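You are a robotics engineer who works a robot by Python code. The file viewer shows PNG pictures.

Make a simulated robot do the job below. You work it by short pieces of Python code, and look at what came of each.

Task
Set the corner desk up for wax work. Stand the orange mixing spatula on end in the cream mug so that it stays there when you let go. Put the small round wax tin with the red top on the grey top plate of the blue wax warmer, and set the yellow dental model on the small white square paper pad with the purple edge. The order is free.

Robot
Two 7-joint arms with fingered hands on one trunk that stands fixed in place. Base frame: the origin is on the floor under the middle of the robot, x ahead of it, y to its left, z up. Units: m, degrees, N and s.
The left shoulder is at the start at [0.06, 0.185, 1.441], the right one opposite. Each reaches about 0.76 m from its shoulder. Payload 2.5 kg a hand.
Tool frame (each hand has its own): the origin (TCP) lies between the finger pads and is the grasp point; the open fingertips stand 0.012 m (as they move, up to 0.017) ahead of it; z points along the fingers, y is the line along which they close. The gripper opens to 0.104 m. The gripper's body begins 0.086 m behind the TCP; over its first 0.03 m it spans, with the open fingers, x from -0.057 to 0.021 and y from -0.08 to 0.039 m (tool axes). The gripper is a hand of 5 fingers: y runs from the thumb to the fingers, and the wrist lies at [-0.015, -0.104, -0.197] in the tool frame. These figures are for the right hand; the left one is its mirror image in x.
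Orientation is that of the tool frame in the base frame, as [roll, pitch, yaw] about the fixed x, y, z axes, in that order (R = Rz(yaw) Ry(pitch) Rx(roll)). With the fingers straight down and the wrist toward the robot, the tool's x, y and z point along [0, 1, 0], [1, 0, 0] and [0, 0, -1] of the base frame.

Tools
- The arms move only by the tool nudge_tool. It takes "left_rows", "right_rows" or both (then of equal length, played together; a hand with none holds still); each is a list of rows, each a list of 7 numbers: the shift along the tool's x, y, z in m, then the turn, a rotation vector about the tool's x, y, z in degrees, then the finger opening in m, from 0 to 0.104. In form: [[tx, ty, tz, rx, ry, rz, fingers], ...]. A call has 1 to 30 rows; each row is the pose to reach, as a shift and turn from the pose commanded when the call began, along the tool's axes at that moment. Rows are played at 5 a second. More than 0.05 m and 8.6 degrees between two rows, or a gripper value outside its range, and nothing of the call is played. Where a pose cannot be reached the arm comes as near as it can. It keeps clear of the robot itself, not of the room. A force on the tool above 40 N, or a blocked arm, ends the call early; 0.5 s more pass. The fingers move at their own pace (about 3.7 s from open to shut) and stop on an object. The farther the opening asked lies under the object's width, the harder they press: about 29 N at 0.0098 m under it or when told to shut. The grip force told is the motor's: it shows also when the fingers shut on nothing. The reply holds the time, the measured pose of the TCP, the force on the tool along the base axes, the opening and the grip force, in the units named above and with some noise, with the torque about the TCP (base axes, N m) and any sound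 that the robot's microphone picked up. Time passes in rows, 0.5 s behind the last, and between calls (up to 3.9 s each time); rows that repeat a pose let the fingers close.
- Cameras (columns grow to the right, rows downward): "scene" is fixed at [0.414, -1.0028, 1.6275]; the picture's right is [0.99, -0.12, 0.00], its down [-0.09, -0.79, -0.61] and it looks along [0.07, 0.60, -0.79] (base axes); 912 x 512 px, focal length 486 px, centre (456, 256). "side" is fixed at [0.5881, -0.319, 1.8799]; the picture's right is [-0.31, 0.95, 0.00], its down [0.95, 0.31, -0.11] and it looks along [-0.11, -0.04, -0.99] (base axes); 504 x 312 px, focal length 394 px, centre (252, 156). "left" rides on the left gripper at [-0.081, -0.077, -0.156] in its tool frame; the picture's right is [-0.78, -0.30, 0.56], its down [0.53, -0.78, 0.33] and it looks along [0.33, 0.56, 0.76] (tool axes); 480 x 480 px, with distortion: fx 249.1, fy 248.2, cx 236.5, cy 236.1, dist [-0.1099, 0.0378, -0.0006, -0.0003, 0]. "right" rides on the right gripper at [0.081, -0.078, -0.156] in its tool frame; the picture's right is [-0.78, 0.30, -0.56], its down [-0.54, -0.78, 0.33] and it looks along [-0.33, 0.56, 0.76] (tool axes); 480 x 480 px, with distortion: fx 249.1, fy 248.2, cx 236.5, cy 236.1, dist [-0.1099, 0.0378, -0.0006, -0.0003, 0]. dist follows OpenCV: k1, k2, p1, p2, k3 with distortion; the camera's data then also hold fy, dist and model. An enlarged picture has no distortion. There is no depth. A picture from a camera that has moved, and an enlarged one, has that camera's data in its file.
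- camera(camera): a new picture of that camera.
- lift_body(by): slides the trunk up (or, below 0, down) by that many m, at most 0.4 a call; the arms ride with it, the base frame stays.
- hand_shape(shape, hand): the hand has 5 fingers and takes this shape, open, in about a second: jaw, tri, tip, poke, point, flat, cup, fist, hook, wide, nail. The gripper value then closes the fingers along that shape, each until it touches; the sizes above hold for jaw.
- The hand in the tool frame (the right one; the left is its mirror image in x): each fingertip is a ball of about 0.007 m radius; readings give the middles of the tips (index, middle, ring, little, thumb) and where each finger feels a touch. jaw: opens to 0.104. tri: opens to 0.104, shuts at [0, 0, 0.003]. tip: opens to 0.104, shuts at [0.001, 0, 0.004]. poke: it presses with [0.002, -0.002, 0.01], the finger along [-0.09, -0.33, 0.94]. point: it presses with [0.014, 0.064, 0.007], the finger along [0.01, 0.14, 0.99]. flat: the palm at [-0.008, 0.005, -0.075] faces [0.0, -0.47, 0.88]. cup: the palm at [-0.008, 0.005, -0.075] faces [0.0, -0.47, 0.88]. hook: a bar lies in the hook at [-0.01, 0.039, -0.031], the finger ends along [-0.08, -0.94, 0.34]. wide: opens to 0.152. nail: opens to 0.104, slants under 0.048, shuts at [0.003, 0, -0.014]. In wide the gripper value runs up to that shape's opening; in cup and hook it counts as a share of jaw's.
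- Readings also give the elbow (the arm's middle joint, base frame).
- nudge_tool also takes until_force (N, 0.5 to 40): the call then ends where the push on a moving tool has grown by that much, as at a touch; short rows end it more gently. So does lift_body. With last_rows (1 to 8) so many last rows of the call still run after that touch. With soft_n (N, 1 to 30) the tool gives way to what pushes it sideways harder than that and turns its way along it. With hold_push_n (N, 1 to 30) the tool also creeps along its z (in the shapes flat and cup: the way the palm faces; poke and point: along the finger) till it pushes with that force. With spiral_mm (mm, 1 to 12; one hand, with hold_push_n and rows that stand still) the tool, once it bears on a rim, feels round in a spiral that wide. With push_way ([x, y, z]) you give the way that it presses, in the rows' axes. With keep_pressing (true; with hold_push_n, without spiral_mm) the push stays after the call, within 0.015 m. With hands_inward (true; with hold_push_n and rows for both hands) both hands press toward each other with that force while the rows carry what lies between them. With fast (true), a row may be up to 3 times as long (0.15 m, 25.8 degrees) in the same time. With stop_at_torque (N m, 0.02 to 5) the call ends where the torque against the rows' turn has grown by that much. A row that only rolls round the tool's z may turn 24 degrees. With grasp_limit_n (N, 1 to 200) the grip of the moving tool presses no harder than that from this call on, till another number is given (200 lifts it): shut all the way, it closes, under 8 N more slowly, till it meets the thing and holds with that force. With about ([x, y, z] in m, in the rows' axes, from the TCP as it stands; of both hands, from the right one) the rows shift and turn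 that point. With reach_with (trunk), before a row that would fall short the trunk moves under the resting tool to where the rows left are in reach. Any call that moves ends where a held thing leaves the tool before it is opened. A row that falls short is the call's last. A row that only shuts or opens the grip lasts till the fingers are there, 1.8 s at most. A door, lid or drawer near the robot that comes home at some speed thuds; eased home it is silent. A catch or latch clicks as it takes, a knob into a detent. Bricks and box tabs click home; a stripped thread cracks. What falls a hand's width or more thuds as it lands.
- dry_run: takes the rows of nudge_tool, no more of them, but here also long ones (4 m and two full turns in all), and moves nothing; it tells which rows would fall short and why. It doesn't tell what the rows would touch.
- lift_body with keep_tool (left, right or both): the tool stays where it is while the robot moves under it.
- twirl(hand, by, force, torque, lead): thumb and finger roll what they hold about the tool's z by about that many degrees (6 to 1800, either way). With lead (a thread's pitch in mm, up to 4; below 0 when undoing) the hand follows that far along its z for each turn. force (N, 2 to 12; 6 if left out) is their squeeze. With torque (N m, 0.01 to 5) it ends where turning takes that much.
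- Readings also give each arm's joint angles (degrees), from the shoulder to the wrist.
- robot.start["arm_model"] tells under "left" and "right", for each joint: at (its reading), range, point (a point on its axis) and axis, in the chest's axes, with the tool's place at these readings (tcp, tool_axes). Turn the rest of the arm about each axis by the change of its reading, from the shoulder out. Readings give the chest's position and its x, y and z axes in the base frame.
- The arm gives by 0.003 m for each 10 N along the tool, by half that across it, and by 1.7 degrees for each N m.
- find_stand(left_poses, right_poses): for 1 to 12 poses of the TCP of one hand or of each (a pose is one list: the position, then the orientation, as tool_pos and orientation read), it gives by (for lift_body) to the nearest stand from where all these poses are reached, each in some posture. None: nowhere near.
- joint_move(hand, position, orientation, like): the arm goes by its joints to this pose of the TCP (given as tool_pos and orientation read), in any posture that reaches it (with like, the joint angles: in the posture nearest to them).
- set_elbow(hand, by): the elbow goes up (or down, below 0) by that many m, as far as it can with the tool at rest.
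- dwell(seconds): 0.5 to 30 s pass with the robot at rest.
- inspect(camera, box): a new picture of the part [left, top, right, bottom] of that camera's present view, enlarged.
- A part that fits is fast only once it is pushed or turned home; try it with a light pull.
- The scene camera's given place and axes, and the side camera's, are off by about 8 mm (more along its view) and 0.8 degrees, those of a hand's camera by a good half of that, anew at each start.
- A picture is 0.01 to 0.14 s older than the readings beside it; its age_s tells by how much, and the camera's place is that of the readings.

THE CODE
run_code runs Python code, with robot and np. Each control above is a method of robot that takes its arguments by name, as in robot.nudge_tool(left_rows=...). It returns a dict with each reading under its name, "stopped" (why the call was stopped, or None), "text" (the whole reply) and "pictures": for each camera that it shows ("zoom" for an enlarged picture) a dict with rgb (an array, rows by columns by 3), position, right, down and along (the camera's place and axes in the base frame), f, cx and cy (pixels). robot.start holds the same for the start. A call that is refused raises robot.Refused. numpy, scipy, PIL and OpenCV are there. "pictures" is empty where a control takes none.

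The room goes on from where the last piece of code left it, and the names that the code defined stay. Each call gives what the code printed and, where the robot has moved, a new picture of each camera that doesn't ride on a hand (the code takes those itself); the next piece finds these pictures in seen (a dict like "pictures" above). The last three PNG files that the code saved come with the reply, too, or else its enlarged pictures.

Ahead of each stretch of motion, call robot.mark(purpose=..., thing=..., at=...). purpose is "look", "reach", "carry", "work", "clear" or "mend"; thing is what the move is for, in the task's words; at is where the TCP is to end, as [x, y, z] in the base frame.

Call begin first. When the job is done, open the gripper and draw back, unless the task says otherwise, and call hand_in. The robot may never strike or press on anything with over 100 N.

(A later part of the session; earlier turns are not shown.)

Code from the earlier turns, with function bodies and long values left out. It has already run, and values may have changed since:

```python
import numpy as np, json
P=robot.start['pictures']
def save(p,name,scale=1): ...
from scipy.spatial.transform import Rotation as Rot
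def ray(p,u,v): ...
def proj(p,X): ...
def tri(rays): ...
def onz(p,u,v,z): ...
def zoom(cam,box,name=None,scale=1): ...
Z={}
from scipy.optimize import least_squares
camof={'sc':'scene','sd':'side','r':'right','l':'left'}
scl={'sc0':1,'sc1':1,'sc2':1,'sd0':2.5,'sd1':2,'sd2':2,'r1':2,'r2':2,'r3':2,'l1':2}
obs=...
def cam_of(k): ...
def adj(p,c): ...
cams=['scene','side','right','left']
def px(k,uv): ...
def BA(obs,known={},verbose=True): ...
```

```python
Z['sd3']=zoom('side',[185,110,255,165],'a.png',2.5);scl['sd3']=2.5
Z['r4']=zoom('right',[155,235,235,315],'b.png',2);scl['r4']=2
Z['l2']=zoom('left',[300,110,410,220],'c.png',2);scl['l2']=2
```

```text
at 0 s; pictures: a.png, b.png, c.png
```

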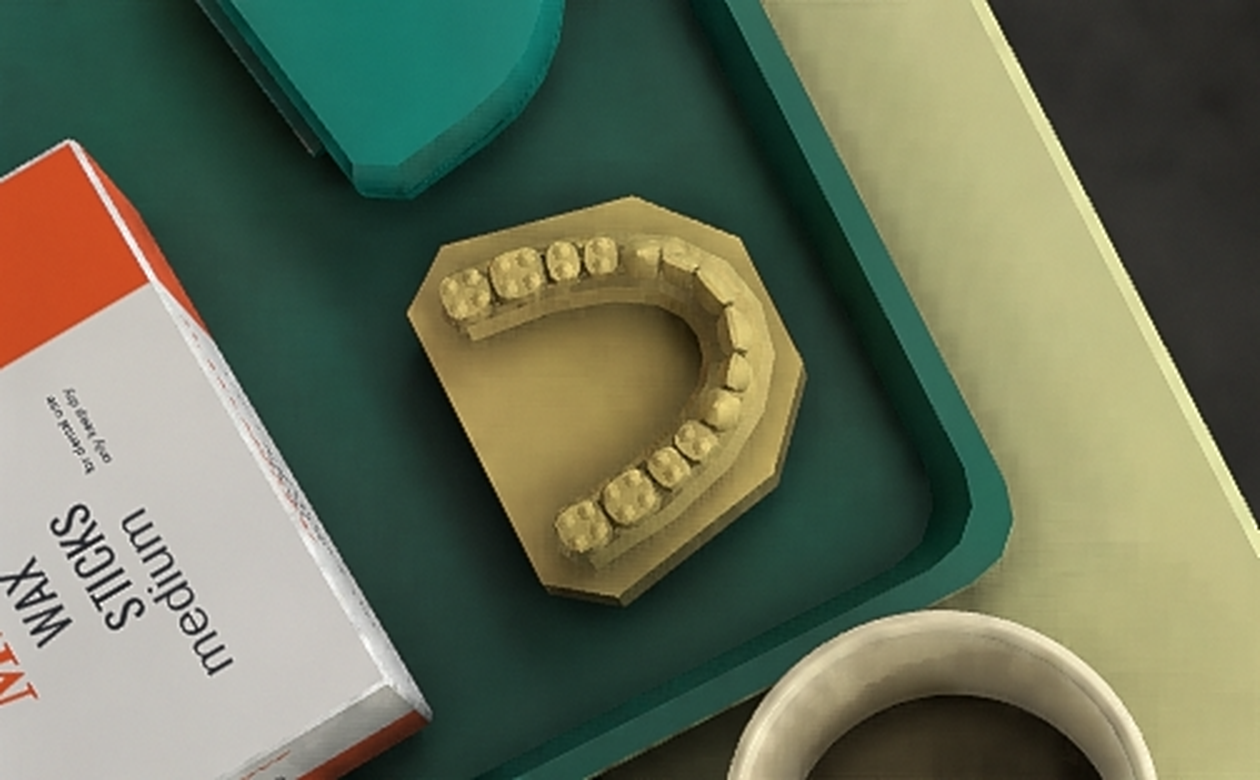

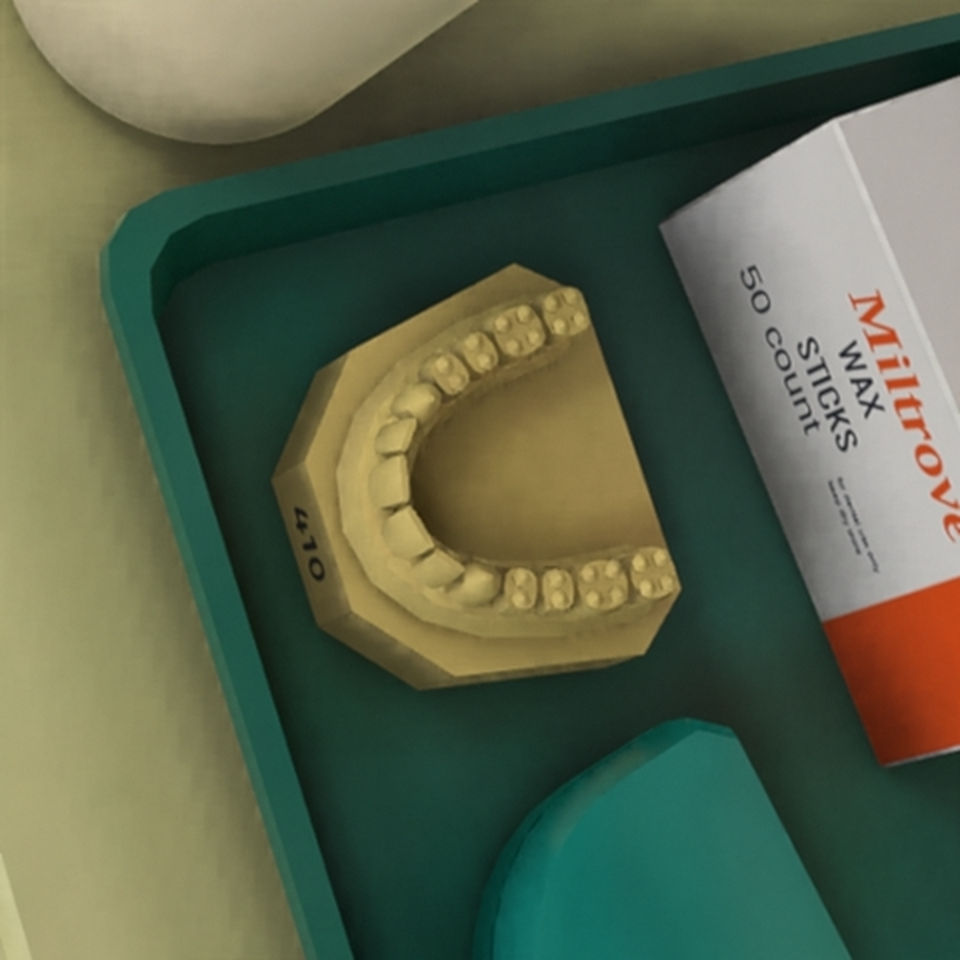

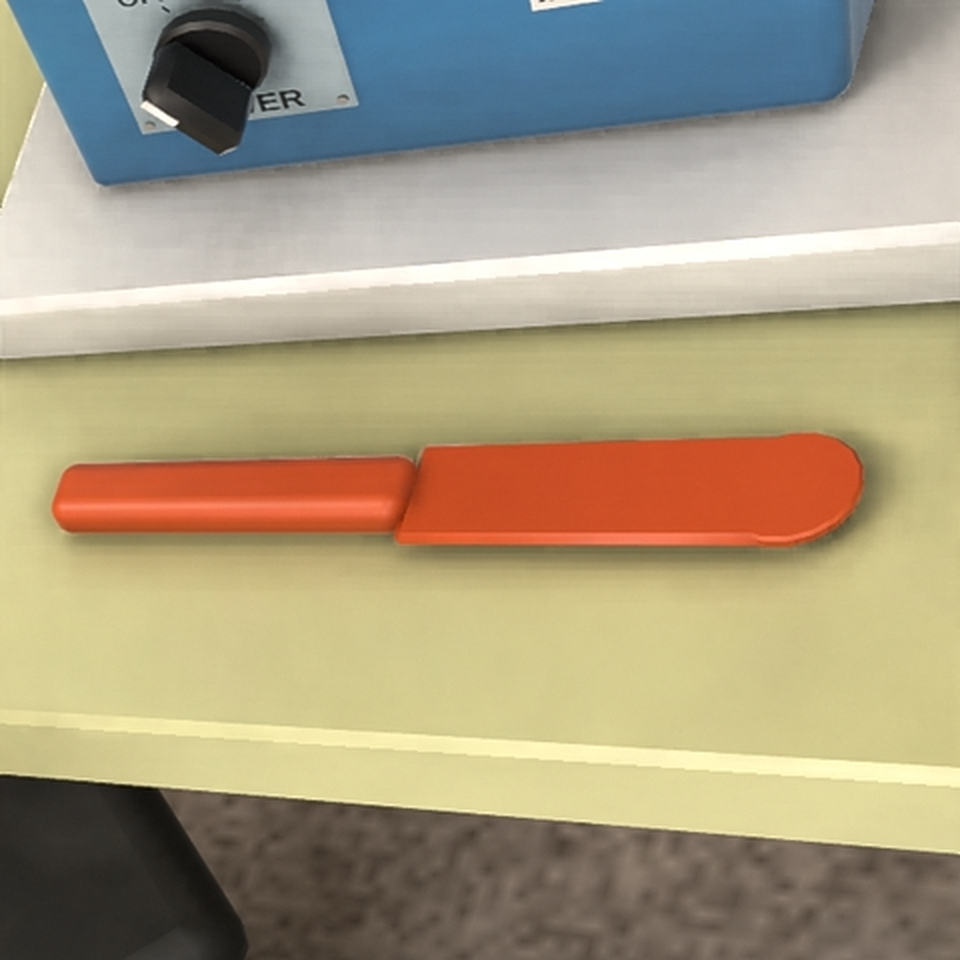

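```python
obs['bE'].pop('sd1');obs['bE']['sd3']=(388,683);obs['bE']['sc3']=(951,192);obs['bE']['r4']=(835,121)
obs.update({
'm1':{'sd3':(407,314),'sc3':(634,462),'r4':(681,589)},
'm2':{'sd3':(441,246),'sc3':(565,461),'r4':(644,654)},
'm3':{'sd3':(632,196),'sc3':(459,344),'r4':(454,676)},
'm4':{'sd3':(741,238),'sc3':(458,258),'r4':(351,612)},
'm5':{'sd3':(803,362),'sc3':(537,178),'r4':(304,460)},
'm6':{'sd3':(775,474),'sc3':(635,164),'r4':(348,352)},
'm7':{'sd3':(620,594),'sc3':(785,229),'r4':(515,263)},
'm8':{'sd3':(543,585),'sc3':(801,282)},
'mol1':{'sd3':(466,292),'sc3':(602,388),'r4':(654,571)},
'mol2':{'sd3':(581,524),'sc3':(747,233),'r4':(565,309)},
'Hb':{'r4':(885,767),'sc4':(686,30)},
'Eb':{'r4':(659,226),'sd3':(432,718)},
'trayc':{'r4':(143,232),'sd3':(982,535),'sc3':(607,15)},
'bl1':{'l2':(423,447),'sc5':(826,237),'r1':(245,507)},
'bl2':{'l2':(397,537),'sc5':(759,202),'r1':(181,510)},
})
C,X=BA(obs)
A={k:adj(Z[k],C[cam_of(k)]) for k in Z}
def oz(k,u,v,z): return onz(A[k],u/scl[k],v/scl[k],z)
def height_at(k,uv,xy):
    o,d=ray(A[k],*px(k,uv));t=((np.array(xy[:2])-o[:2])@d[:2])/(d[:2]@d[:2]);return o+t*d
print('model bottom',height_at('sc3',(635,497),X['m1']),height_at('sc3',(567,495),X['m2']),height_at('r4',(321,627),X['m4']),height_at('r4',(273,481),X['m5']))
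```

```text
rms 0.4921678395192178
scene [-0.0009 -0.0059 -0.0094] [ 0.1649 -0.3074 -0.0982]
side [ 0.0001 -0.0017  0.0025] [ 0.0269  0.0268 -0.0669]
right [ 0.0029 -0.0004  0.0014] [0.0526 0.1085 0.1262]
left [0.0003 0.0019 0.0092] [-0.1918 -0.0455  0.1669]
pA [ 0.7626 -0.2358  0.8938] [[0.1, -0.2], [0.2, 0.2], [-0.2, 0.3], [0.1, -0.2]]
pB [ 0.6556 -0.3419  0.8941] [[0.0, -0.5], [-0.6, 0.3], [0.0, 0.5], [-0.0, 0.1]]
pC [ 0.7262 -0.4126  0.8939] [[-0.4, 0.3], [-0.2, 0.2], [-0.1, -0.1], [-0.2, -0.2]]
pD [ 0.8332 -0.3065  0.894 ] [[0.2, -0.0], [0.3, -0.1], [-0.3, -0.1], [0.4, -0.1]]
bE [ 0.5158 -0.4794  0.8327] [[0.5, -0.2], [-0.8, 0.5], [-0.2, -1.7], [0.9, -0.2], [-0.1, 0.0]]
bF [ 0.5724 -0.5288  0.8313] [[0.1, -0.1], [-1.3, -0.9], [-0.5, -0.3]]
bG [ 0.4928 -0.6182  0.832 ] [[0.2, 0.2], [0.9, -0.2], [0.2, -0.0]]
bH [ 0.4367 -0.5697  0.832 ] [[-0.3, -0.0], [-0.1, 0.5], [0.1, 0.0]]
pad1 [ 0.5046 -0.6882  0.767 ] [[-0.3, -0.0], [-0.2, 0.4]]
pad2 [ 0.5519 -0.7476  0.7688] [[-0.4, -0.0], [-0.4, 0.7]]
pad3 [ 0.4942 -0.7929  0.7691] [[0.1, 0.0], [0.1, -0.2]]
pad4 [ 0.4467 -0.7366  0.7662] [[0.4, 0.0], [0.4, -0.8]]
desk [ 0.0776 -0.6842  0.7564] [[0.1, 0.0], [0.1, -0.2]]
sh [ 0.6944 -0.1596  0.7689] [[0.5, -0.0], [0.6, -0.5], [-0.1, 0.0], [0.2, -0.1]]
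st [ 0.5577 -0.2938  0.7703] [[-0.1, -0.6], [0.8, -0.3], [-0.1, 0.8]]
sm [ 0.6272 -0.226   0.7669] [[-0.3, 0.2], [-0.4, -0.1], [-0.2, 0.1], [-0.4, -0.4]]
mug [ 0.5118 -0.3696  0.8528] [[-0.5, 0.9], [0.2, -0.4], [-0.6, -0.5], [0.7, -0.5]]
tin [ 0.4324 -0.6343  0.7839] [[0.3, 0.0], [0.3, -0.5]]
slabC [ 0.7072 -0.4996  0.7839] [[0.1, -0.2], [0.3, 0.1], [0.4, 0.7], [-0.1, 0.1]]
slabA [ 0.7595 -0.169   0.783 ] [[0.1, -0.1], [0.9, -0.4], [0.2, 1.1]]
m1 [ 0.4416 -0.5076  0.7781] [[0.0, 0.1], [-0.4, 0.2], [0.1, -0.4]]
m2 [ 0.4264 -0.5056  0.778 ] [[0.2, 0.1], [-0.1, 0.1], [0.1, -0.1]]
m3 [ 0.405  -0.4724  0.778 ] [[0.4, 0.1], [-0.1, 0.1], [0.2, -0.1]]
m4 [ 0.4063 -0.4493  0.7781] [[-0.3, -0.2], [-0.4, 0.2], [-0.1, -0.7]]
m5 [ 0.4265 -0.4293  0.7784] [[0.1, 0.2], [0.1, -0.1], [0.1, 0.2]]
m6 [ 0.4495 -0.4278  0.7779] [[-0.2, -0.0], [-0.5, 0.3], [-0.0, -0.8]]
m7 [ 0.4825 -0.4498  0.7783] [[-1.2, 0.9], [-0.4, -0.3], [-0.3, 0.2]]
m8 [ 0.4847 -0.4645  0.7778] [[0.1, -0.3], [0.2, 0.0]]
mol1 [ 0.436  -0.4957  0.7917] [[-0.3, 0.7], [-0.2, -0.2], [-0.0, 0.4]]
mol2 [ 0.4727 -0.4589  0.7921] [[0.8, 0.9], [-0.1, -0.1], [0.5, 0.7]]
Hb [ 0.4369 -0.5707  0.7619] [[-0.0, 0.2], [0.1, -0.1]]
Eb [ 0.5157 -0.4795  0.7617] [[-0.3, -0.3], [-0.4, -0.3]]
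trayc [ 0.4483 -0.3844  0.7786] [[0.1, 2.3], [0.6, -0.2], [3.3, -0.4]]
bl1 [ 0.6369 -0.2356  0.7667] [[-0.2, -0.5], [-0.3, 0.3], [-0.5, -0.0]]
bl2 [ 0.6178 -0.2176  0.7667] [[0.4, 0.2], [0.0, 0.1], [0.0, -1.4]]
model bottom [ 0.4417 -0.5076  0.7625] [ 0.4264 -0.5056  0.7628] [ 0.406  -0.4497  0.7637] [ 0.4263 -0.4297  0.7627]
at 0 s; pictures: none, as the robot has not moved
```

```python
U=np.array([1,1,0])/2**.5;V=np.array([1,-1,0])/2**.5
def uv(p): return np.array([p@U,p@V,p[2]])
def circ(pts):
    pts=np.array(pts)[:,:2];Am=np.c_[2*pts,np.ones(len(pts))];s=np.linalg.lstsq(Am,(pts**2).sum(1),rcond=None)[0]
    r=np.sqrt(s[2]+s[:2]@s[:2]);return s[:2],r,np.linalg.norm(pts-s[:2],axis=1)-r
for z in (0.783,0.786,0.789):
    print('tin',z,circ([oz('sc4',*q,z) for q in [(694,138),(829,245),(829,290),(694,400),(558,290),(558,245),(606,168),(782,168),(606,368),(782,368)]])[:2], oz('sd1',436,294,z))
print('tin bottom front',oz('sc4',694,440,0.763), 'h',height_at('sc4',(694,400),oz('sc4',694,440,0.763)))
for z in (0.853,0.856):
    print('mug outer',circ([oz('sc5',*q,z) for q in [(367,415),(510,312),(648,420),(510,532)]]),'inner',circ([oz('sc5',*q,z) for q in [(378,415),(510,320),(635,420),(510,519)]]))
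    print(circ([oz('sd2',*q,z) for q in [(456,104),(568,104),(512,47),(512,161)]]))
print('bottle cap',tri([ray(A['sc4'],371/1.5,435/1.5),ray(A['sd1'],380/2,168/2)]))
print('bottle base',oz('sc4',392,671,.763), oz('sc4',285,510,.80),oz('sc4',487,510,.80))
print('teal',[oz('sd1',*q,.783) for q in [(533,240),(531,254),(586,326),(600,328),(632,298),(643,260),(625,222),(590,211),(560,220)]])
print('teal top',tri([ray(A['sc3'],527/1.5,527/1.5),ray(A['sd3'],353/2.5,166/2.5)]))
print('tray rim outer',[oz('sd1',*q,.779) for q in [(300,150),(545,28),(572,35),(764,405),(757,430),(500,560),(478,550),(294,172)]])
for n in X: print(n,uv(X[n]))
print('desk edge',[uv(oz('l2',*q,.76)) for q in [(0,712),(959,768)]],[uv(oz('sd2',*q,.76)) for q in [(577,0),(898,622)]])
print('slab front',[uv(oz('l2',*q,.76)) for q in [(0,358),(959,302)]])
print('knob',uv(tri([ray(A['sd2'],612/2,430/2),ray(A['r1'],372/2,298/2),ray(A['l1'],192/2,588/2)])[0]))
print('handle',[uv(oz('sd2',*q,.767)) for q in [(638,320),(657,312),(692,428),(711,419)]])
print('lens top',tri([ray(A['sc0'],667,218),ray(adj(P['right'],C['right']),600/2,245/2)]))
print('lens ctr',tri([ray(A['sc0'],658,251),ray(adj(P['right'],C['right']),593/2,283/2),ray(A['sd0'],347/2.5,695/2.5)]))
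print('lamp bottom',tri([ray(A['sc0'],730,185),ray(adj(P['right'],C['right']),678/2,178/2)]))
print('instr box',uv(oz('sd1',200,409,.76)),height_at('sd1',(72,364),oz('sd1',200,409,.76)),tri([ray(A['sd1'],36,182),ray(A['sc1'],705,360)]))
print('yellow box',tri([ray(A['sd0'],-5/2.5,270/2.5),ray(A['sc1'],808,291)]))
```

```text
tin 0.783 (array([ 0.4327, -0.6341]), np.float64(0.02829394429008508)) [ 0.4331 -0.6347  0.783 ]
tin 0.786 (array([ 0.4326, -0.6354]), np.float64(0.028194737263771804)) [ 0.4335 -0.6338  0.786 ]
tin 0.789 (array([ 0.4325, -0.6367]), np.float64(0.028095530237454813)) [ 0.4339 -0.633   0.789 ]
tin bottom front [ 0.4295 -0.663   0.763 ] h [ 0.4299 -0.663   0.7843]
mug outer (array([ 0.5119, -0.37  ]), np.float64(0.04021695783455782), array([-0.0002,  0.0002, -0.0002,  0.0002])) inner (array([ 0.5118, -0.3692]), np.float64(0.0365990172728739), array([ 0., -0.,  0., -0.]))
(array([ 0.5122, -0.3697]), np.float64(0.040704967792374265), array([-0.0004, -0.0004,  0.0004,  0.0004]))
mug outer (array([ 0.5116, -0.3724]), np.float64(0.04006338043218629), array([-0.0002,  0.0002, -0.0002,  0.0002])) inner (array([ 0.5114, -0.3716]), np.float64(0.03645925578159047), array([ 0., -0.,  0., -0.]))
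(array([ 0.5125, -0.3696]), np.float64(0.04058578375130536), array([-0.0004, -0.0004,  0.0004,  0.0004]))
bottle cap (array([ 0.3684, -0.6852,  0.8396]), [0.00041447930238016647, 0.00041447930238014093])
bottle base [ 0.3653 -0.7033  0.763 ] [ 0.3483 -0.6825  0.8   ] [ 0.3874 -0.6868  0.8   ]
teal [array([ 0.3734, -0.5808,  0.783 ]), array([ 0.3837, -0.5788,  0.783 ]), array([ 0.4218, -0.5235,  0.783 ]), array([ 0.4201, -0.5134,  0.783 ]), array([ 0.392 , -0.4984,  0.783 ]), array([ 0.3628, -0.4998,  0.783 ]), array([ 0.34  , -0.5213,  0.783 ]), array([ 0.3401, -0.5483,  0.783 ]), array([ 0.3532, -0.5669,  0.783 ])]
teal top (array([ 0.4171, -0.526 ,  0.7861]), [0.0005665262515426413, 0.0005665262515426286])
tray rim outer [array([ 0.3615, -0.7672,  0.779 ]), array([ 0.2173, -0.626 ,  0.779 ]), array([ 0.2162, -0.6051,  0.779 ]), array([ 0.4365, -0.3831,  0.779 ]), array([ 0.4554, -0.3823,  0.779 ]), array([ 0.601 , -0.5278,  0.779 ]), array([ 0.5991, -0.5451,  0.779 ]), array([ 0.3785, -0.7657,  0.779 ])]
pA [0.3725 0.706  0.8938]
pB [0.2218 0.7053 0.8941]
pC [0.2217 0.8053 0.8939]
pD [0.3724 0.8059 0.894 ]
bE [0.0257 0.7037 0.8327]
bF [0.0309 0.7787 0.8313]
bG [-0.0887  0.7856  0.832 ]
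bH [-0.094   0.7116  0.832 ]
pad1 [-0.1298  0.8435  0.767 ]
pad2 [-0.1383  0.9189  0.7688]
pad3 [-0.2112  0.9102  0.7691]
pad4 [-0.2049  0.8367  0.7662]
desk [-0.4289  0.5386  0.7564]
sh [0.3782 0.6038 0.7689]
st [0.1866 0.6021 0.7703]
sm [0.2837 0.6033 0.7669]
mug [0.1005 0.6233 0.8528]
tin [-0.1428  0.7543  0.7839]
slabC [0.1468 0.8533 0.7839]
slabA [0.4176 0.6566 0.783 ]
m1 [-0.0467  0.6712  0.7781]
m2 [-0.056  0.659  0.778]
m3 [-0.0477  0.6204  0.778 ]
m4 [-0.0304  0.605   0.7781]
m5 [-0.002   0.6052  0.7784]
m6 [0.0154 0.6203 0.7779]
m7 [0.0231 0.6592 0.7783]
m8 [0.0143 0.6712 0.7778]
mol1 [-0.0422  0.6588  0.7917]
mol2 [0.0098 0.6588 0.7921]
Hb [-0.0946  0.7124  0.7619]
Eb [0.0256 0.7037 0.7617]
trayc [0.0452 0.5888 0.7786]
bl1 [0.2837 0.6169 0.7667]
bl2 [0.283  0.5907 0.7667]
desk edge [array([0.3782, 0.5393, 0.76  ]), array([0.1581, 0.5398, 0.76  ])] [array([0.0427, 0.5391, 0.76  ]), array([0.5742, 0.5401, 0.76  ])]
slab front [array([0.4162, 0.6561, 0.76  ]), array([0.1792, 0.6549, 0.76  ])]
knob [0.3386 0.6661 0.8364]
handle [array([0.2856, 0.6114, 0.767 ]), array([0.2868, 0.5956, 0.767 ]), array([0.376 , 0.6121, 0.767 ]), array([0.3766, 0.5961, 0.767 ])]
lens top (array([ 0.84  , -0.4768,  1.001 ]), [0.002903114692728098, 0.0029031146927278786])
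lens ctr (array([ 0.8288, -0.5097,  0.9579]), [0.0022473460855700206, 0.002473527695727451, 0.0005008388740375493])
lamp bottom (array([ 0.9019, -0.4982,  1.0982]), [0.00013841175057679154, 0.0001384117505769142])
instr box [-0.1506  0.9491  0.76  ] [ 0.5666 -0.7777  0.9625] (array([ 0.5655, -0.7762,  0.9646]), [0.0012425450090880338, 0.001242545009088093])
yellow box (array([ 0.5699, -0.8178,  1.1677]), [0.0028076146076163487, 0.0028076146076162767])
at 0 s; pictures: none, as the robot has not moved
```

```python
Z['sc6']=zoom('scene',[280,0,580,250],'a.png',1.5);scl['sc6']=1.5
Z['sd4']=zoom('side',[300,120,504,312],'b.png',2.5);scl['sd4']=2.5
Z['l3']=zoom('left',[100,170,360,430],'c.png',2);scl['l3']=2
A={k:adj(Z[k],C[cam_of(k)]) for k in Z}
```

```text
at 0 s; pictures: a.png, b.png, c.png
```

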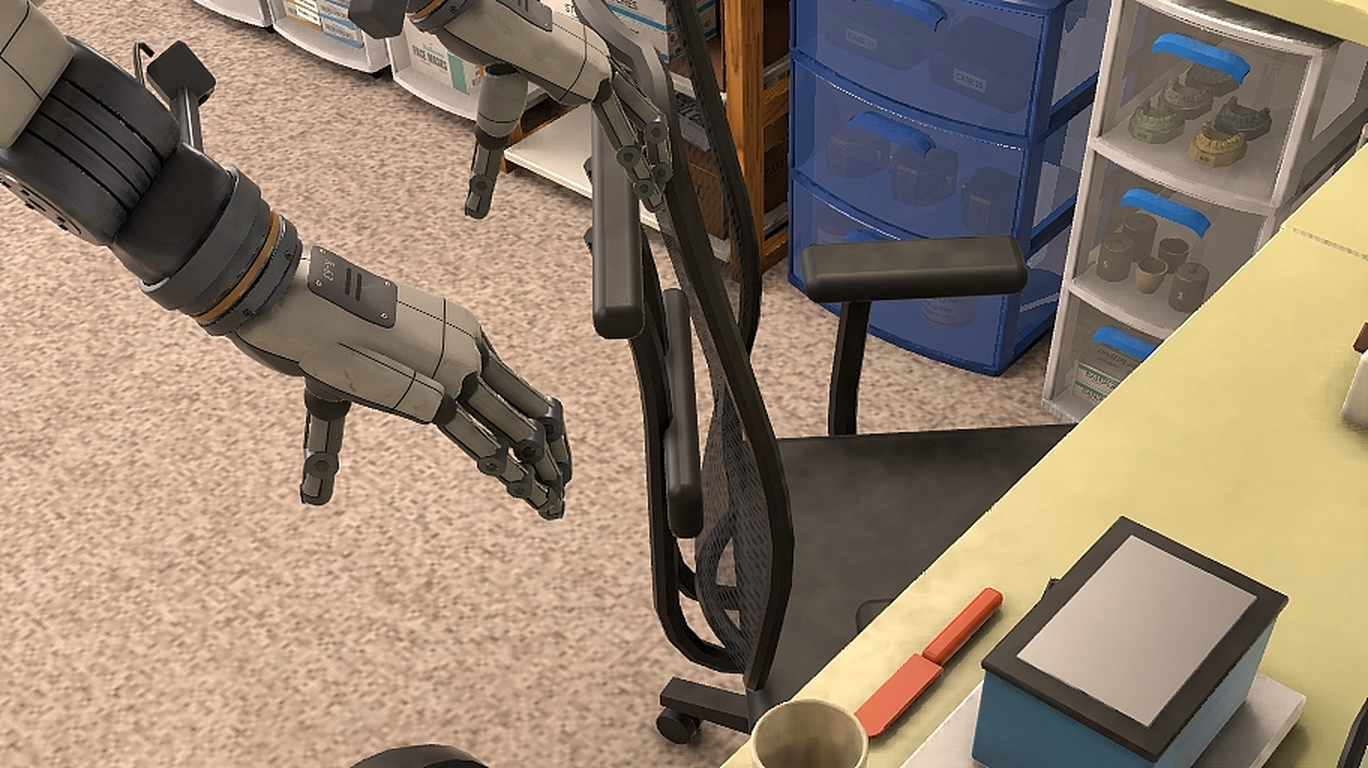

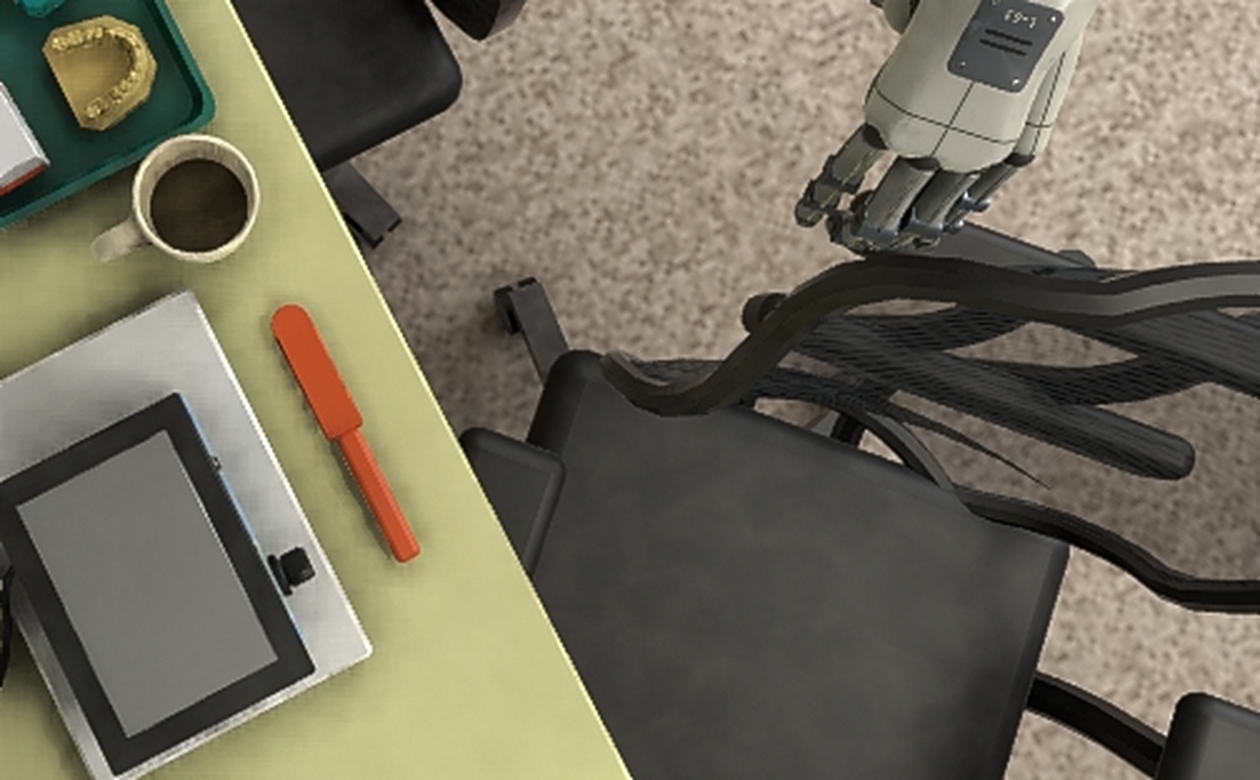

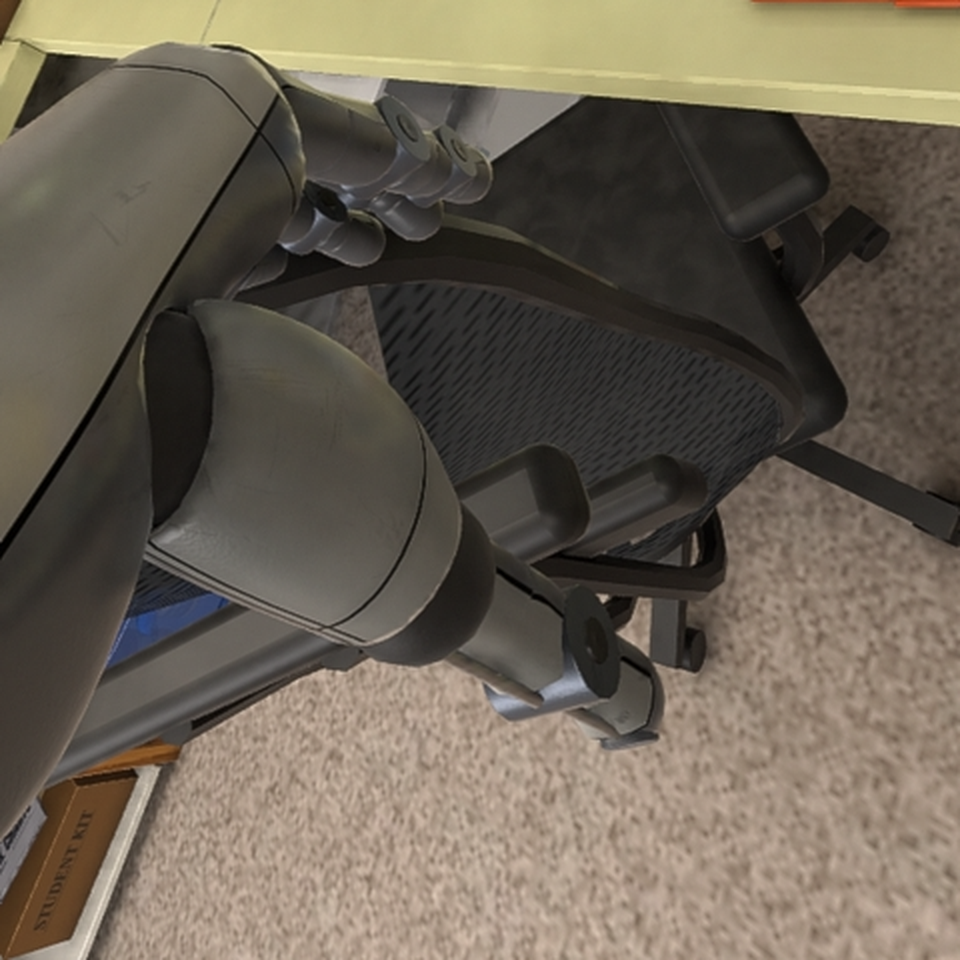

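```python
def dense(k,pts,n=30):
    pts=np.array(pts,float)/scl[k]
    return np.vstack([np.linspace(a,b,n) for a,b in zip(pts[:-1],pts[1:])])
def match(k1,uv1,k2,curve,zr=(0.4,1.4)):
    o,d=ray(A[k1],*px(k1,uv1));zs=np.linspace(*zr,500);Xs=o+np.outer((zs-o[2])/d[2],d)
    pr=proj(A[k2],Xs);D=np.linalg.norm(pr[:,None]-curve[None],axis=2).min(1);i=D.argmin();return Xs[i],D[i]
csc=dense('sc6',[(758,685),(778,600),(783,540),(770,470),(745,390),(715,320),(690,250),(668,190),(655,100),(640,60),(610,30),(590,0)])
cl=dense('l3',[(790,440),(785,385),(720,340),(620,305),(540,270),(450,245),(380,255),(250,295)])
for q in [(612,362),(650,400),(700,400),(740,355),(790,315),(840,282),(880,272),(950,278),(1020,292),(1100,303),(1170,288),(1259,283)]:
    print(q,match('sd4',q,'sc6',csc),match('sd4',q,'l3',cl,(0.4,1.15)))
print('bar top end',tri([ray(A['sc6'],618/1.5,320/1.5),ray(A['l3'],562/2,495/2)]))
print('bar2 end',tri([ray(A['sc6'],685/1.5,515/1.5),ray(A['l3'],685/2,485/2),ray(A['sd4'],755/2.5,312/2.5)]))
A['r0']=adj(P['right'],C['right']);scl['r0']=2;Z['r0']=P['right']
cs=dense('sc0',[(272,372),(256,345),(258,315),(275,288),(300,268),(325,251),(348,245),(370,256),(379,280)])
for q in [(715,65),(760,130),(795,200),(810,260),(795,305)]:
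    print(q,match('sd0',q,'sc0',cs))
print('R thumb',tri([ray(A['sc6'],316/1.5,490/1.5),ray(A['r3'],230/2,420/2)]), proj(A['sc6'],[0.3064-0.0592,-0.3837,1.12])*1.5,proj(A['r3'],[0.3064-0.0592,-0.3837,1.12])*2)
print('L thumb',proj(A['sc6'],[0.38-0.0594,-0.059,1.0775])*1.5,proj(A['l3'],[0.38-0.0594,-0.059,1.0775])*2)
print('L index',proj(A['sd4'],[0.38+0.0581,-0.059-.0066,1.077])*2.5,proj(A['l3'],[0.38+0.0581,-0.059-.0066,1.077])*2)
print('R index',proj(A['r2'],[0.3064+0.0587,-0.3837+.0066,1.1186])*2)
save(zoom('scene',[200,200,420,420]),'a.png',1.3)
```

```text
(612, 362) (array([ 0.5267, -0.0705,  0.7848]), np.float64(0.3414634016963975)) (array([ 0.515 , -0.0216,  0.5698]), np.float64(0.17386364775802973))
(650, 400) (array([0.5363, 0.0058, 0.6104]), np.float64(0.7019348007973674)) (array([ 0.5387, -0.0092,  0.669 ]), np.float64(0.29178331058893275))
(700, 400) (array([0.531 , 0.0035, 0.7487]), np.float64(0.37181497627669874)) (array([ 0.5319, -0.0016,  0.7667]), np.float64(0.29254110518331766))
(740, 355) (array([ 0.5034, -0.0184,  0.881 ]), np.float64(0.3973250440302154)) (array([ 0.5023, -0.0143,  0.8674]), np.float64(0.32971856720298404))
(790, 315) (array([ 0.4793, -0.021 ,  0.9591]), np.float64(0.30826049569273456)) (array([ 0.4798, -0.0225,  0.9636]), np.float64(0.45431430510818477))
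(840, 282) (array([ 0.4617, -0.0213,  1.0232]), np.float64(0.20523626655050348)) (array([ 0.4624, -0.023 ,  1.0283]), np.float64(0.5684318137485096))
(880, 272) (array([ 0.4538, -0.0113,  1.0473]), np.float64(0.28880680909848877)) (array([ 0.4546, -0.0132,  1.0523]), np.float64(0.292997604889952))
(950, 278) (array([0.4501, 0.0132, 1.0733]), np.float64(0.3554112696602159)) (array([0.4503, 0.0126, 1.0748]), np.float64(1.2131850379853908))
(1020, 292) (array([0.4491, 0.0401, 1.0914]), np.float64(0.3246870240566743)) (array([0.446 , 0.0484, 1.0733]), np.float64(51.06349376223592))
(1100, 303) (array([0.443 , 0.0767, 1.0954]), np.float64(0.17594985566608756)) (array([0.4379, 0.0909, 1.0673]), np.float64(107.48525443053981))
(1170, 288) (array([0.4275, 0.1019, 1.1054]), np.float64(0.5880731661013733)) (array([0.419 , 0.1243, 1.0643]), np.float64(163.8419222993914))
(1259, 283) (array([0.4133, 0.1385, 1.1114]), np.float64(0.43132542396969203)) (array([0.3982, 0.1783, 1.0448]), np.float64(226.54548875272104))
bar top end (array([0.4062, 0.014 , 0.928 ]), [0.002072548032216069, 0.0020725480322160254])
bar2 end (array([0.4521, 0.0429, 0.6927]), [0.001606150837488723, 0.0027496616922568313, 0.0030784458816867327])
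(715, 65) (array([ 0.0242, -0.3872,  0.6806]), np.float64(0.2610684573774612))
(760, 130) (array([ 0.1037, -0.3078,  0.7166]), np.float64(0.05647056688401244))
(795, 200) (array([ 0.1714, -0.2408,  0.7066]), np.float64(0.13620234894735164))
(810, 260) (array([ 0.2264, -0.1978,  0.6685]), np.float64(0.36271914651835724))
(795, 305) (array([ 0.2703, -0.1922,  0.6004]), np.float64(0.273613329931393))
R thumb (array([ 0.2433, -0.3842,  1.1166]), [0.002002415051410569, 0.0020024150514105585]) [[318.1631 484.429 ]] [[252.3651 370.9556]]
L thumb [[476.8654 205.7493]] [[617.4639 685.5415]]
L index [[807.5771 206.4463]] [[464.6951 169.2321]]
R index [[677.8147 204.0184]]
at 0 s; pictures: a.png
```

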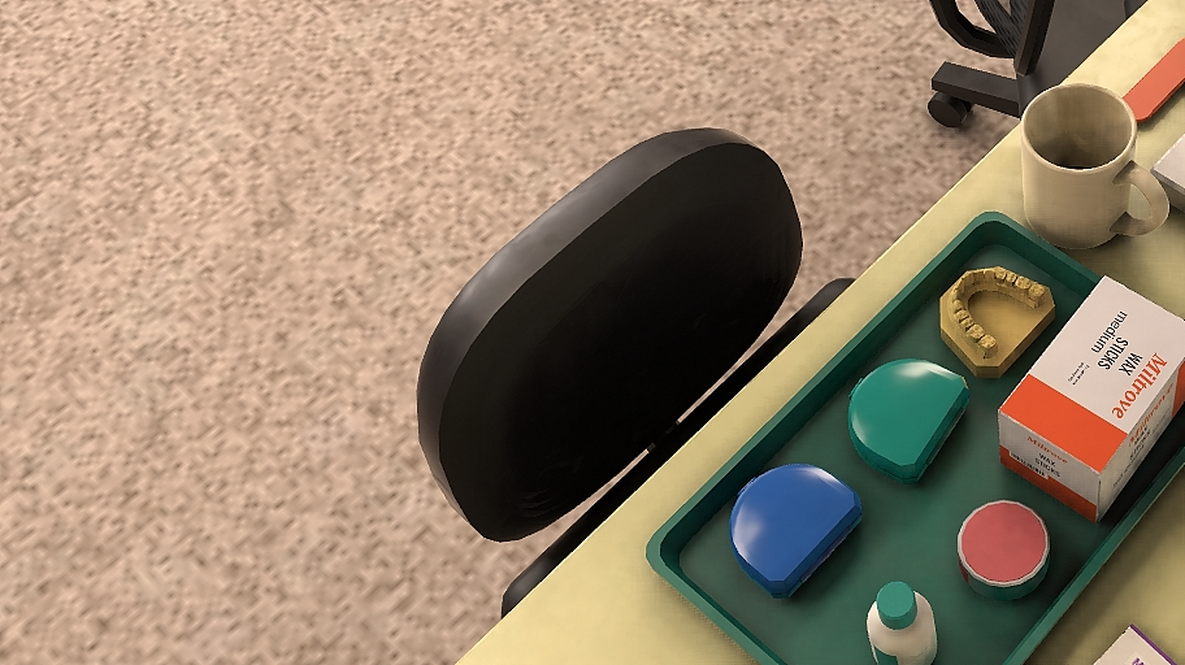

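```python
AM=robot.start['arm_model']
def fk(side,q,H):
    m=AM[side];T=np.eye(4);pts=[]
    for i in range(7):
        p=np.array(m['point'][i]);a=np.array(m['axis'][i]);a=a/np.linalg.norm(a)
        pts.append(T[:3,:3]@p+T[:3,3])
        Rr=Rot.from_rotvec(a*np.radians(q[i]-m['at'][i])).as_matrix()
        M=np.eye(4);M[:3,:3]=Rr;M[:3,3]=p-Rr@p;T=T@M
    off=np.array([0,0,H])
    return T[:3,:3]@np.array(m['tcp'])+T[:3,3]+off,T[:3,:3]@np.array(m['tool_axes']).T,np.array(pts)+off
q=list(AM['right']['at'])
for e in (2,5,10,15,20,30,45):
    q[3]=e;p,Rm,pts=fk('right',q,0);print(e,np.linalg.norm(pts[5]-pts[1]),Rm.T@(pts[5]-p))
def eul(Rm): return Rot.from_matrix(Rm).as_euler('xyz',degrees=True)
def R_of(e): return Rot.from_euler('xyz',e,degrees=True).as_matrix()
W=np.array([-0.015,-0.104,-0.197]);SH=np.array([0.06,-0.185])
def xyz(u,v,z): return U*u+V*v+np.array([0,0,z])
def R_g(gx,gy,heading):
    # orientation with 'down' = g in tool axes and the wrist->TCP line at that heading (deg, base)
    g=np.array([gx,gy,np.sqrt(1-gx*gx-gy*gy)]);f=-W-(-W@g)*g;f/=np.linalg.norm(f)
    Tm=np.stack([f,np.cross(-g,f),-g],1)
    return Rot.from_euler('z',heading,degrees=True).as_matrix()@Tm.T
def head(p): d=p[:2]-SH;return np.degrees(np.arctan2(d[1],d[0]))
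pad=np.mean([X['pad%d'%i] for i in (1,2,3,4)],0);plate=np.mean([X['p'+c] for c in 'ABCD'],0)
print(pad,plate,uv(pad),np.linalg.norm(pad[:2]-SH),np.linalg.norm(plate[:2]-SH))
for gx,gy in [(0,-.3),(0,-.4),(0,-.45),(0,-.5),(0,-.55),(-.5,-.2),(-.6,-.18),(-.6,-.25),(-.6,-.3)]:
    p=pad+[0,0,.018];Rm=R_g(gx,gy,head(p));w=p+Rm@W
    r=robot.find_stand(right_poses=[list(p)+list(eul(Rm))])
    print(gx,gy,np.linalg.norm(w[:2]-SH),w[2],r['text'] if isinstance(r,dict) else r)
```

```text
2 0.5306187947293348 [-0.015  -0.1044 -0.1972]
5 0.531242205877529 [-0.015  -0.1044 -0.1972]
10 0.531472327479833 [-0.015  -0.1044 -0.1972]
15 0.5306911148394894 [-0.015  -0.1044 -0.1972]
20 0.5289000566047556 [-0.015  -0.1044 -0.1972]
30 0.5223039733121586 [-0.015  -0.1044 -0.1972]
45 0.5049834290241781 [-0.015  -0.1044 -0.1972]
[ 0.4994 -0.7413  0.7678] [ 0.7444 -0.3242  0.8939] [-0.1711  0.8773  0.7678] 0.7088983003084223 0.6983983178632808
0 -0.3 0.549879578721377 0.9425023692464787 by: None
0 -0.4 0.5341358050924269 0.9247298289486006 by: None
0 -0.45 0.5267546354971328 0.9149029718973342 by: None
0 -0.5 0.5197359930885759 0.9043833511128748 by: None
0 -0.55 0.5131157135346386 0.8931037834889676 by: None
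-0.5 -0.2 0.5331426588055476 0.9234714970989146 by: None
-0.6 -0.18 0.5244679316158649 0.9116152876941924 by: None
-0.6 -0.25 0.5173459700592526 0.9004833854800114 by: None
-0.6 -0.3 0.5123394580760235 0.891675456763125 by: None
at 0 s; pictures: scene, side
```

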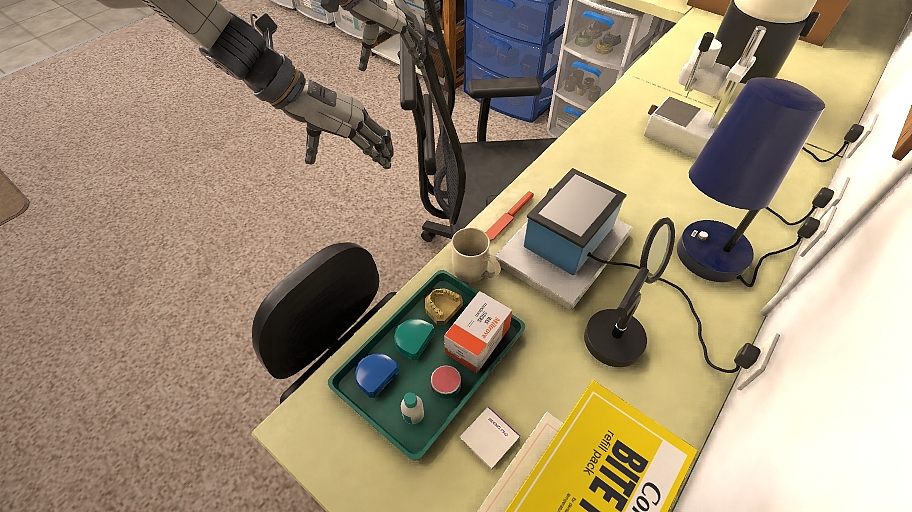

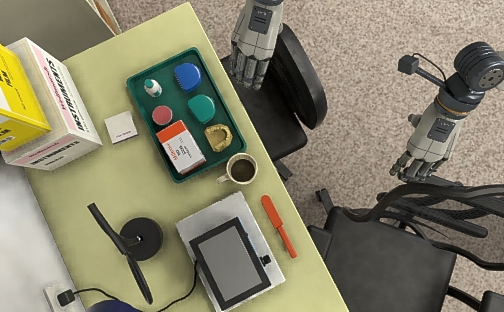

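```python
def fs(p,Rm):
    r=robot.find_stand(right_poses=[[float(a) for a in list(p)+list(eul(Rm))]]);return r['by']
for dz in (0,0.2,0.4):
  for gx,gy in [(0,-.45),(0,-.55),(0,-.65),(0,-.75),(0,-.85)]:
    p=pad+[0,0,.018+dz];Rm=R_g(gx,gy,head(p));w=p+Rm@W
    print(dz,gx,gy,round(np.linalg.norm(w[:2]-SH),4),round(w[2],3),fs(p,Rm))
d=np.r_[(pad[:2]-SH)/np.linalg.norm(pad[:2]-SH),0]
for back in (0.01,0.02,0.03,0.04,0.06,0.08):
    p=pad+[0,0,.018]-d*back;Rm=R_g(-.6,-.18,head(p));w=p+Rm@W
    print(back,round(np.linalg.norm(w[:2]-SH),4),round(w[2],3),fs(p,Rm))
```

```text
0 0 -0.45 0.5268 0.915 None
0 0 -0.55 0.5131 0.893 None
0 0 -0.65 0.5013 0.868 -0.6
0 0 -0.75 0.4918 0.838 -0.6
0 0 -0.85 0.4862 0.801 -0.6
0.2 0 -0.45 0.5268 1.115 None
0.2 0 -0.55 0.5131 1.093 None
0.2 0 -0.65 0.5013 1.068 -0.4
0.2 0 -0.75 0.4918 1.038 -0.4
0.2 0 -0.85 0.4862 1.001 -0.4
0.4 0 -0.45 0.5268 1.315 None
0.4 0 -0.55 0.5131 1.293 None
0.4 0 -0.65 0.5013 1.268 -0.2
0.4 0 -0.75 0.4918 1.238 -0.2
0.4 0 -0.85 0.4862 1.201 -0.2
0.01 0.5145 0.912 None
0.02 0.5045 0.912 -0.5
0.03 0.4945 0.912 -0.5
0.04 0.4845 0.912 -0.5
0.06 0.4645 0.912 -0.5
0.08 0.4445 0.912 -0.5
at 0 s; pictures: scene, side
```

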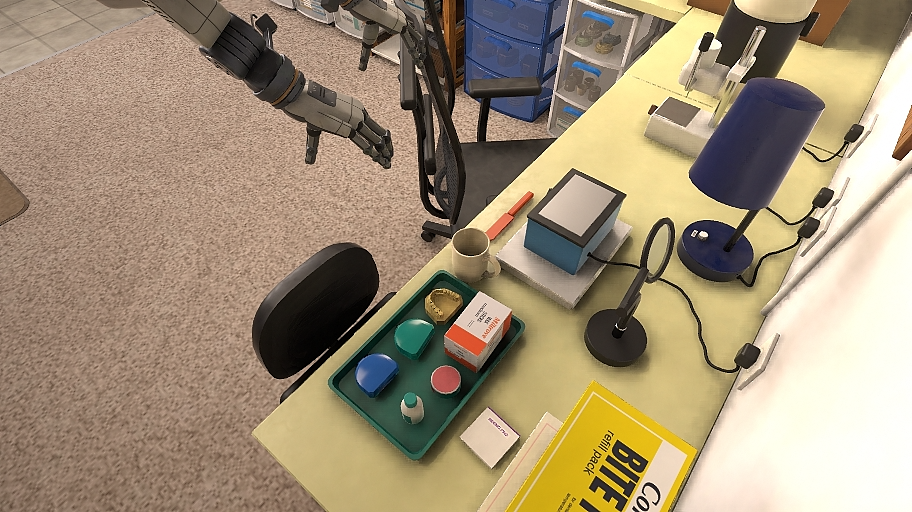

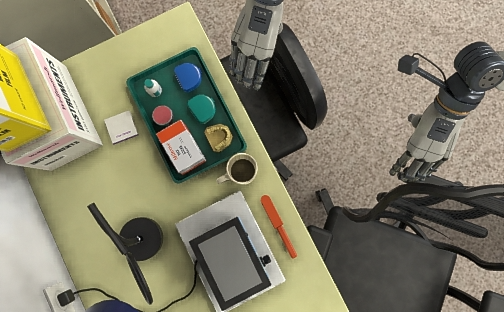

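```python
S=robot.start
cmd={'right':[np.array(S['right_tool_pos']),R_of(S['right_orientation'])],'left':[np.array(S['left_tool_pos']),R_of(S['left_orientation'])]}
def row(side,p,Rm,g):
    p0,R0=cmd[side]
    return [float(a) for a in list(R0.T@(p-p0))+list(Rot.from_matrix(R0.T@Rm).as_rotvec(degrees=True))+[g]]
Rm=R_g(-.6,-.18,head(pad))
for L in (0.50,0.51,0.515,0.52,0.525,0.53,0.54,0.56):
    w=np.r_[SH,1.4403]+d*L;p=w-Rm@W
    r=robot.dry_run(right_rows=[row('right',p-d*.08,Rm,.1),row('right',p,Rm,.1)])
    print(L,r['text'])
print({k:v for k,v in r.items() if k!='pictures'})
```

```text
0.5 every row is in reach
right fingertips at the last pose, as now bent (base frame): [[0.484, -0.778, 1.327], [0.471, -0.78, 1.316], [0.455, -0.779, 1.309], [0.432, -0.773, 1.314], [0.493, -0.664, 1.303]]
0.51 every row is in reach
right fingertips at the last pose, as now bent (base frame): [[0.49, -0.786, 1.327], [0.477, -0.788, 1.316], [0.461, -0.787, 1.309], [0.438, -0.781, 1.314], [0.5, -0.672, 1.303]]
0.515 every row is in reach
right fingertips at the last pose, as now bent (base frame): [[0.493, -0.79, 1.327], [0.48, -0.792, 1.316], [0.464, -0.791, 1.309], [0.441, -0.785, 1.314], [0.503, -0.676, 1.303]]
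0.52 every row is in reach
right fingertips at the last pose, as now bent (base frame): [[0.496, -0.794, 1.327], [0.483, -0.795, 1.316], [0.467, -0.795, 1.309], [0.445, -0.789, 1.314], [0.506, -0.68, 1.303]]
0.525 every row is in reach
right fingertips at the last pose, as now bent (base frame): [[0.5, -0.798, 1.327], [0.486, -0.799, 1.316], [0.471, -0.799, 1.309], [0.448, -0.793, 1.314], [0.509, -0.684, 1.303]]
0.53 every row is in reach
right fingertips at the last pose, as now bent (base frame): [[0.503, -0.802, 1.327], [0.49, -0.803, 1.316], [0.474, -0.803, 1.309], [0.451, -0.797, 1.314], [0.512, -0.688, 1.303]]
0.54 right hand would fall short: row 2 (row 2: the arm is stretched; short by 0.006 m and 0.0 degrees; no clear posture reaches the last pose from here; with reach_with the robot looks for a place from which the rows are in reach)
right fingertips at the last pose, as now bent (base frame): [[0.509, -0.81, 1.327], [0.496, -0.811, 1.316], [0.48, -0.81, 1.309], [0.457, -0.804, 1.314], [0.518, -0.696, 1.303]]
0.56 right hand would fall short: row 2 (row 2: the arm is stretched; short by 0.026 m and 0.0 degrees; no clear posture reaches the last pose from here; with reach_with the robot looks for a place from which the rows are in reach)
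right fingertips at the last pose, as now bent (base frame): [[0.521, -0.825, 1.326], [0.508, -0.827, 1.316], [0.492, -0.826, 1.309], [0.469, -0.82, 1.314], [0.531, -0.711, 1.303]]
{'stopped': None, 'text': 'right hand would fall short: row 2 (row 2: the arm is stretched; short by 0.026 m and 0.0 degrees; no clear posture reaches the last pose from here; with reach_with the robot looks for a place from which the rows are in reach)\nright fingertips at the last pose, as now bent (base frame): [[0.521, -0.825, 1.326], [0.508, -0.827, 1.316], [0.492, -0.826, 1.309], [0.469, -0.82, 1.314], [0.531, -0.711, 1.303]]', 'right hand would fall short': 'row 2 (row 2: the arm is stretched; short by 0.026 m and 0.0 degrees; no clear posture reaches the last pose from here; with reach_with the robot looks for a place from which the rows are in reach)', 'right fingertips at the last pose, as now bent (base frame)': [[0.521, -0.825, 1.326], [0.508, -0.827, 1.316], [0.492, -0.826, 1.309], [0.469, -0.82, 1.314], [0.531, -0.711, 1.303]]}
at 0 s; pictures: scene, side
```

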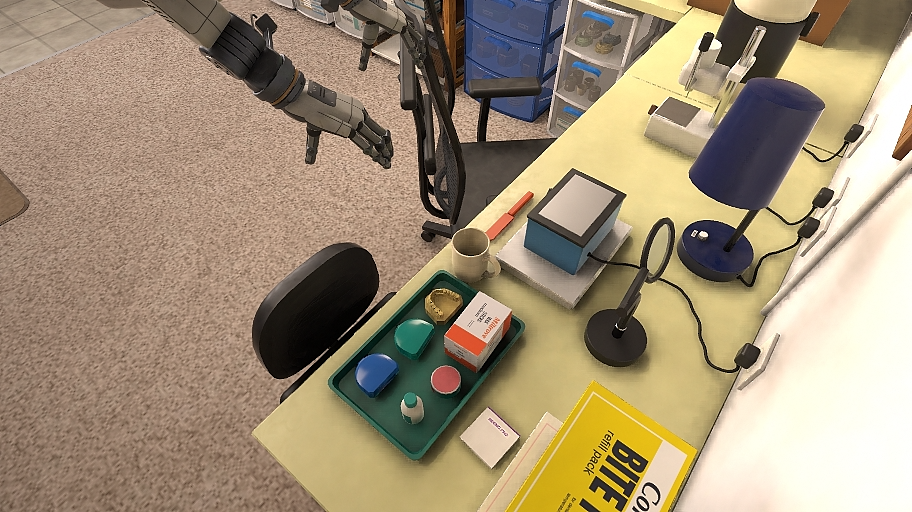

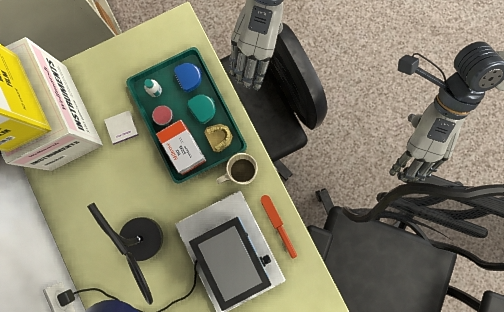

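```python
Z['sc7']=zoom('scene',[200,5,400,175],'a.png',1.5);scl['sc7']=1.5
Z['sd5']=zoom('side',[215,0,300,95],'b.png',2.5);scl['sd5']=2.5
Z['sd6']=zoom('side',[380,35,504,190],'c.png',2.5);scl['sd6']=2.5
A={k:adj(Z[k],C[cam_of(k)]) for k in Z}
```

```text
at 0 s; pictures: a.png, b.png, c.png
```

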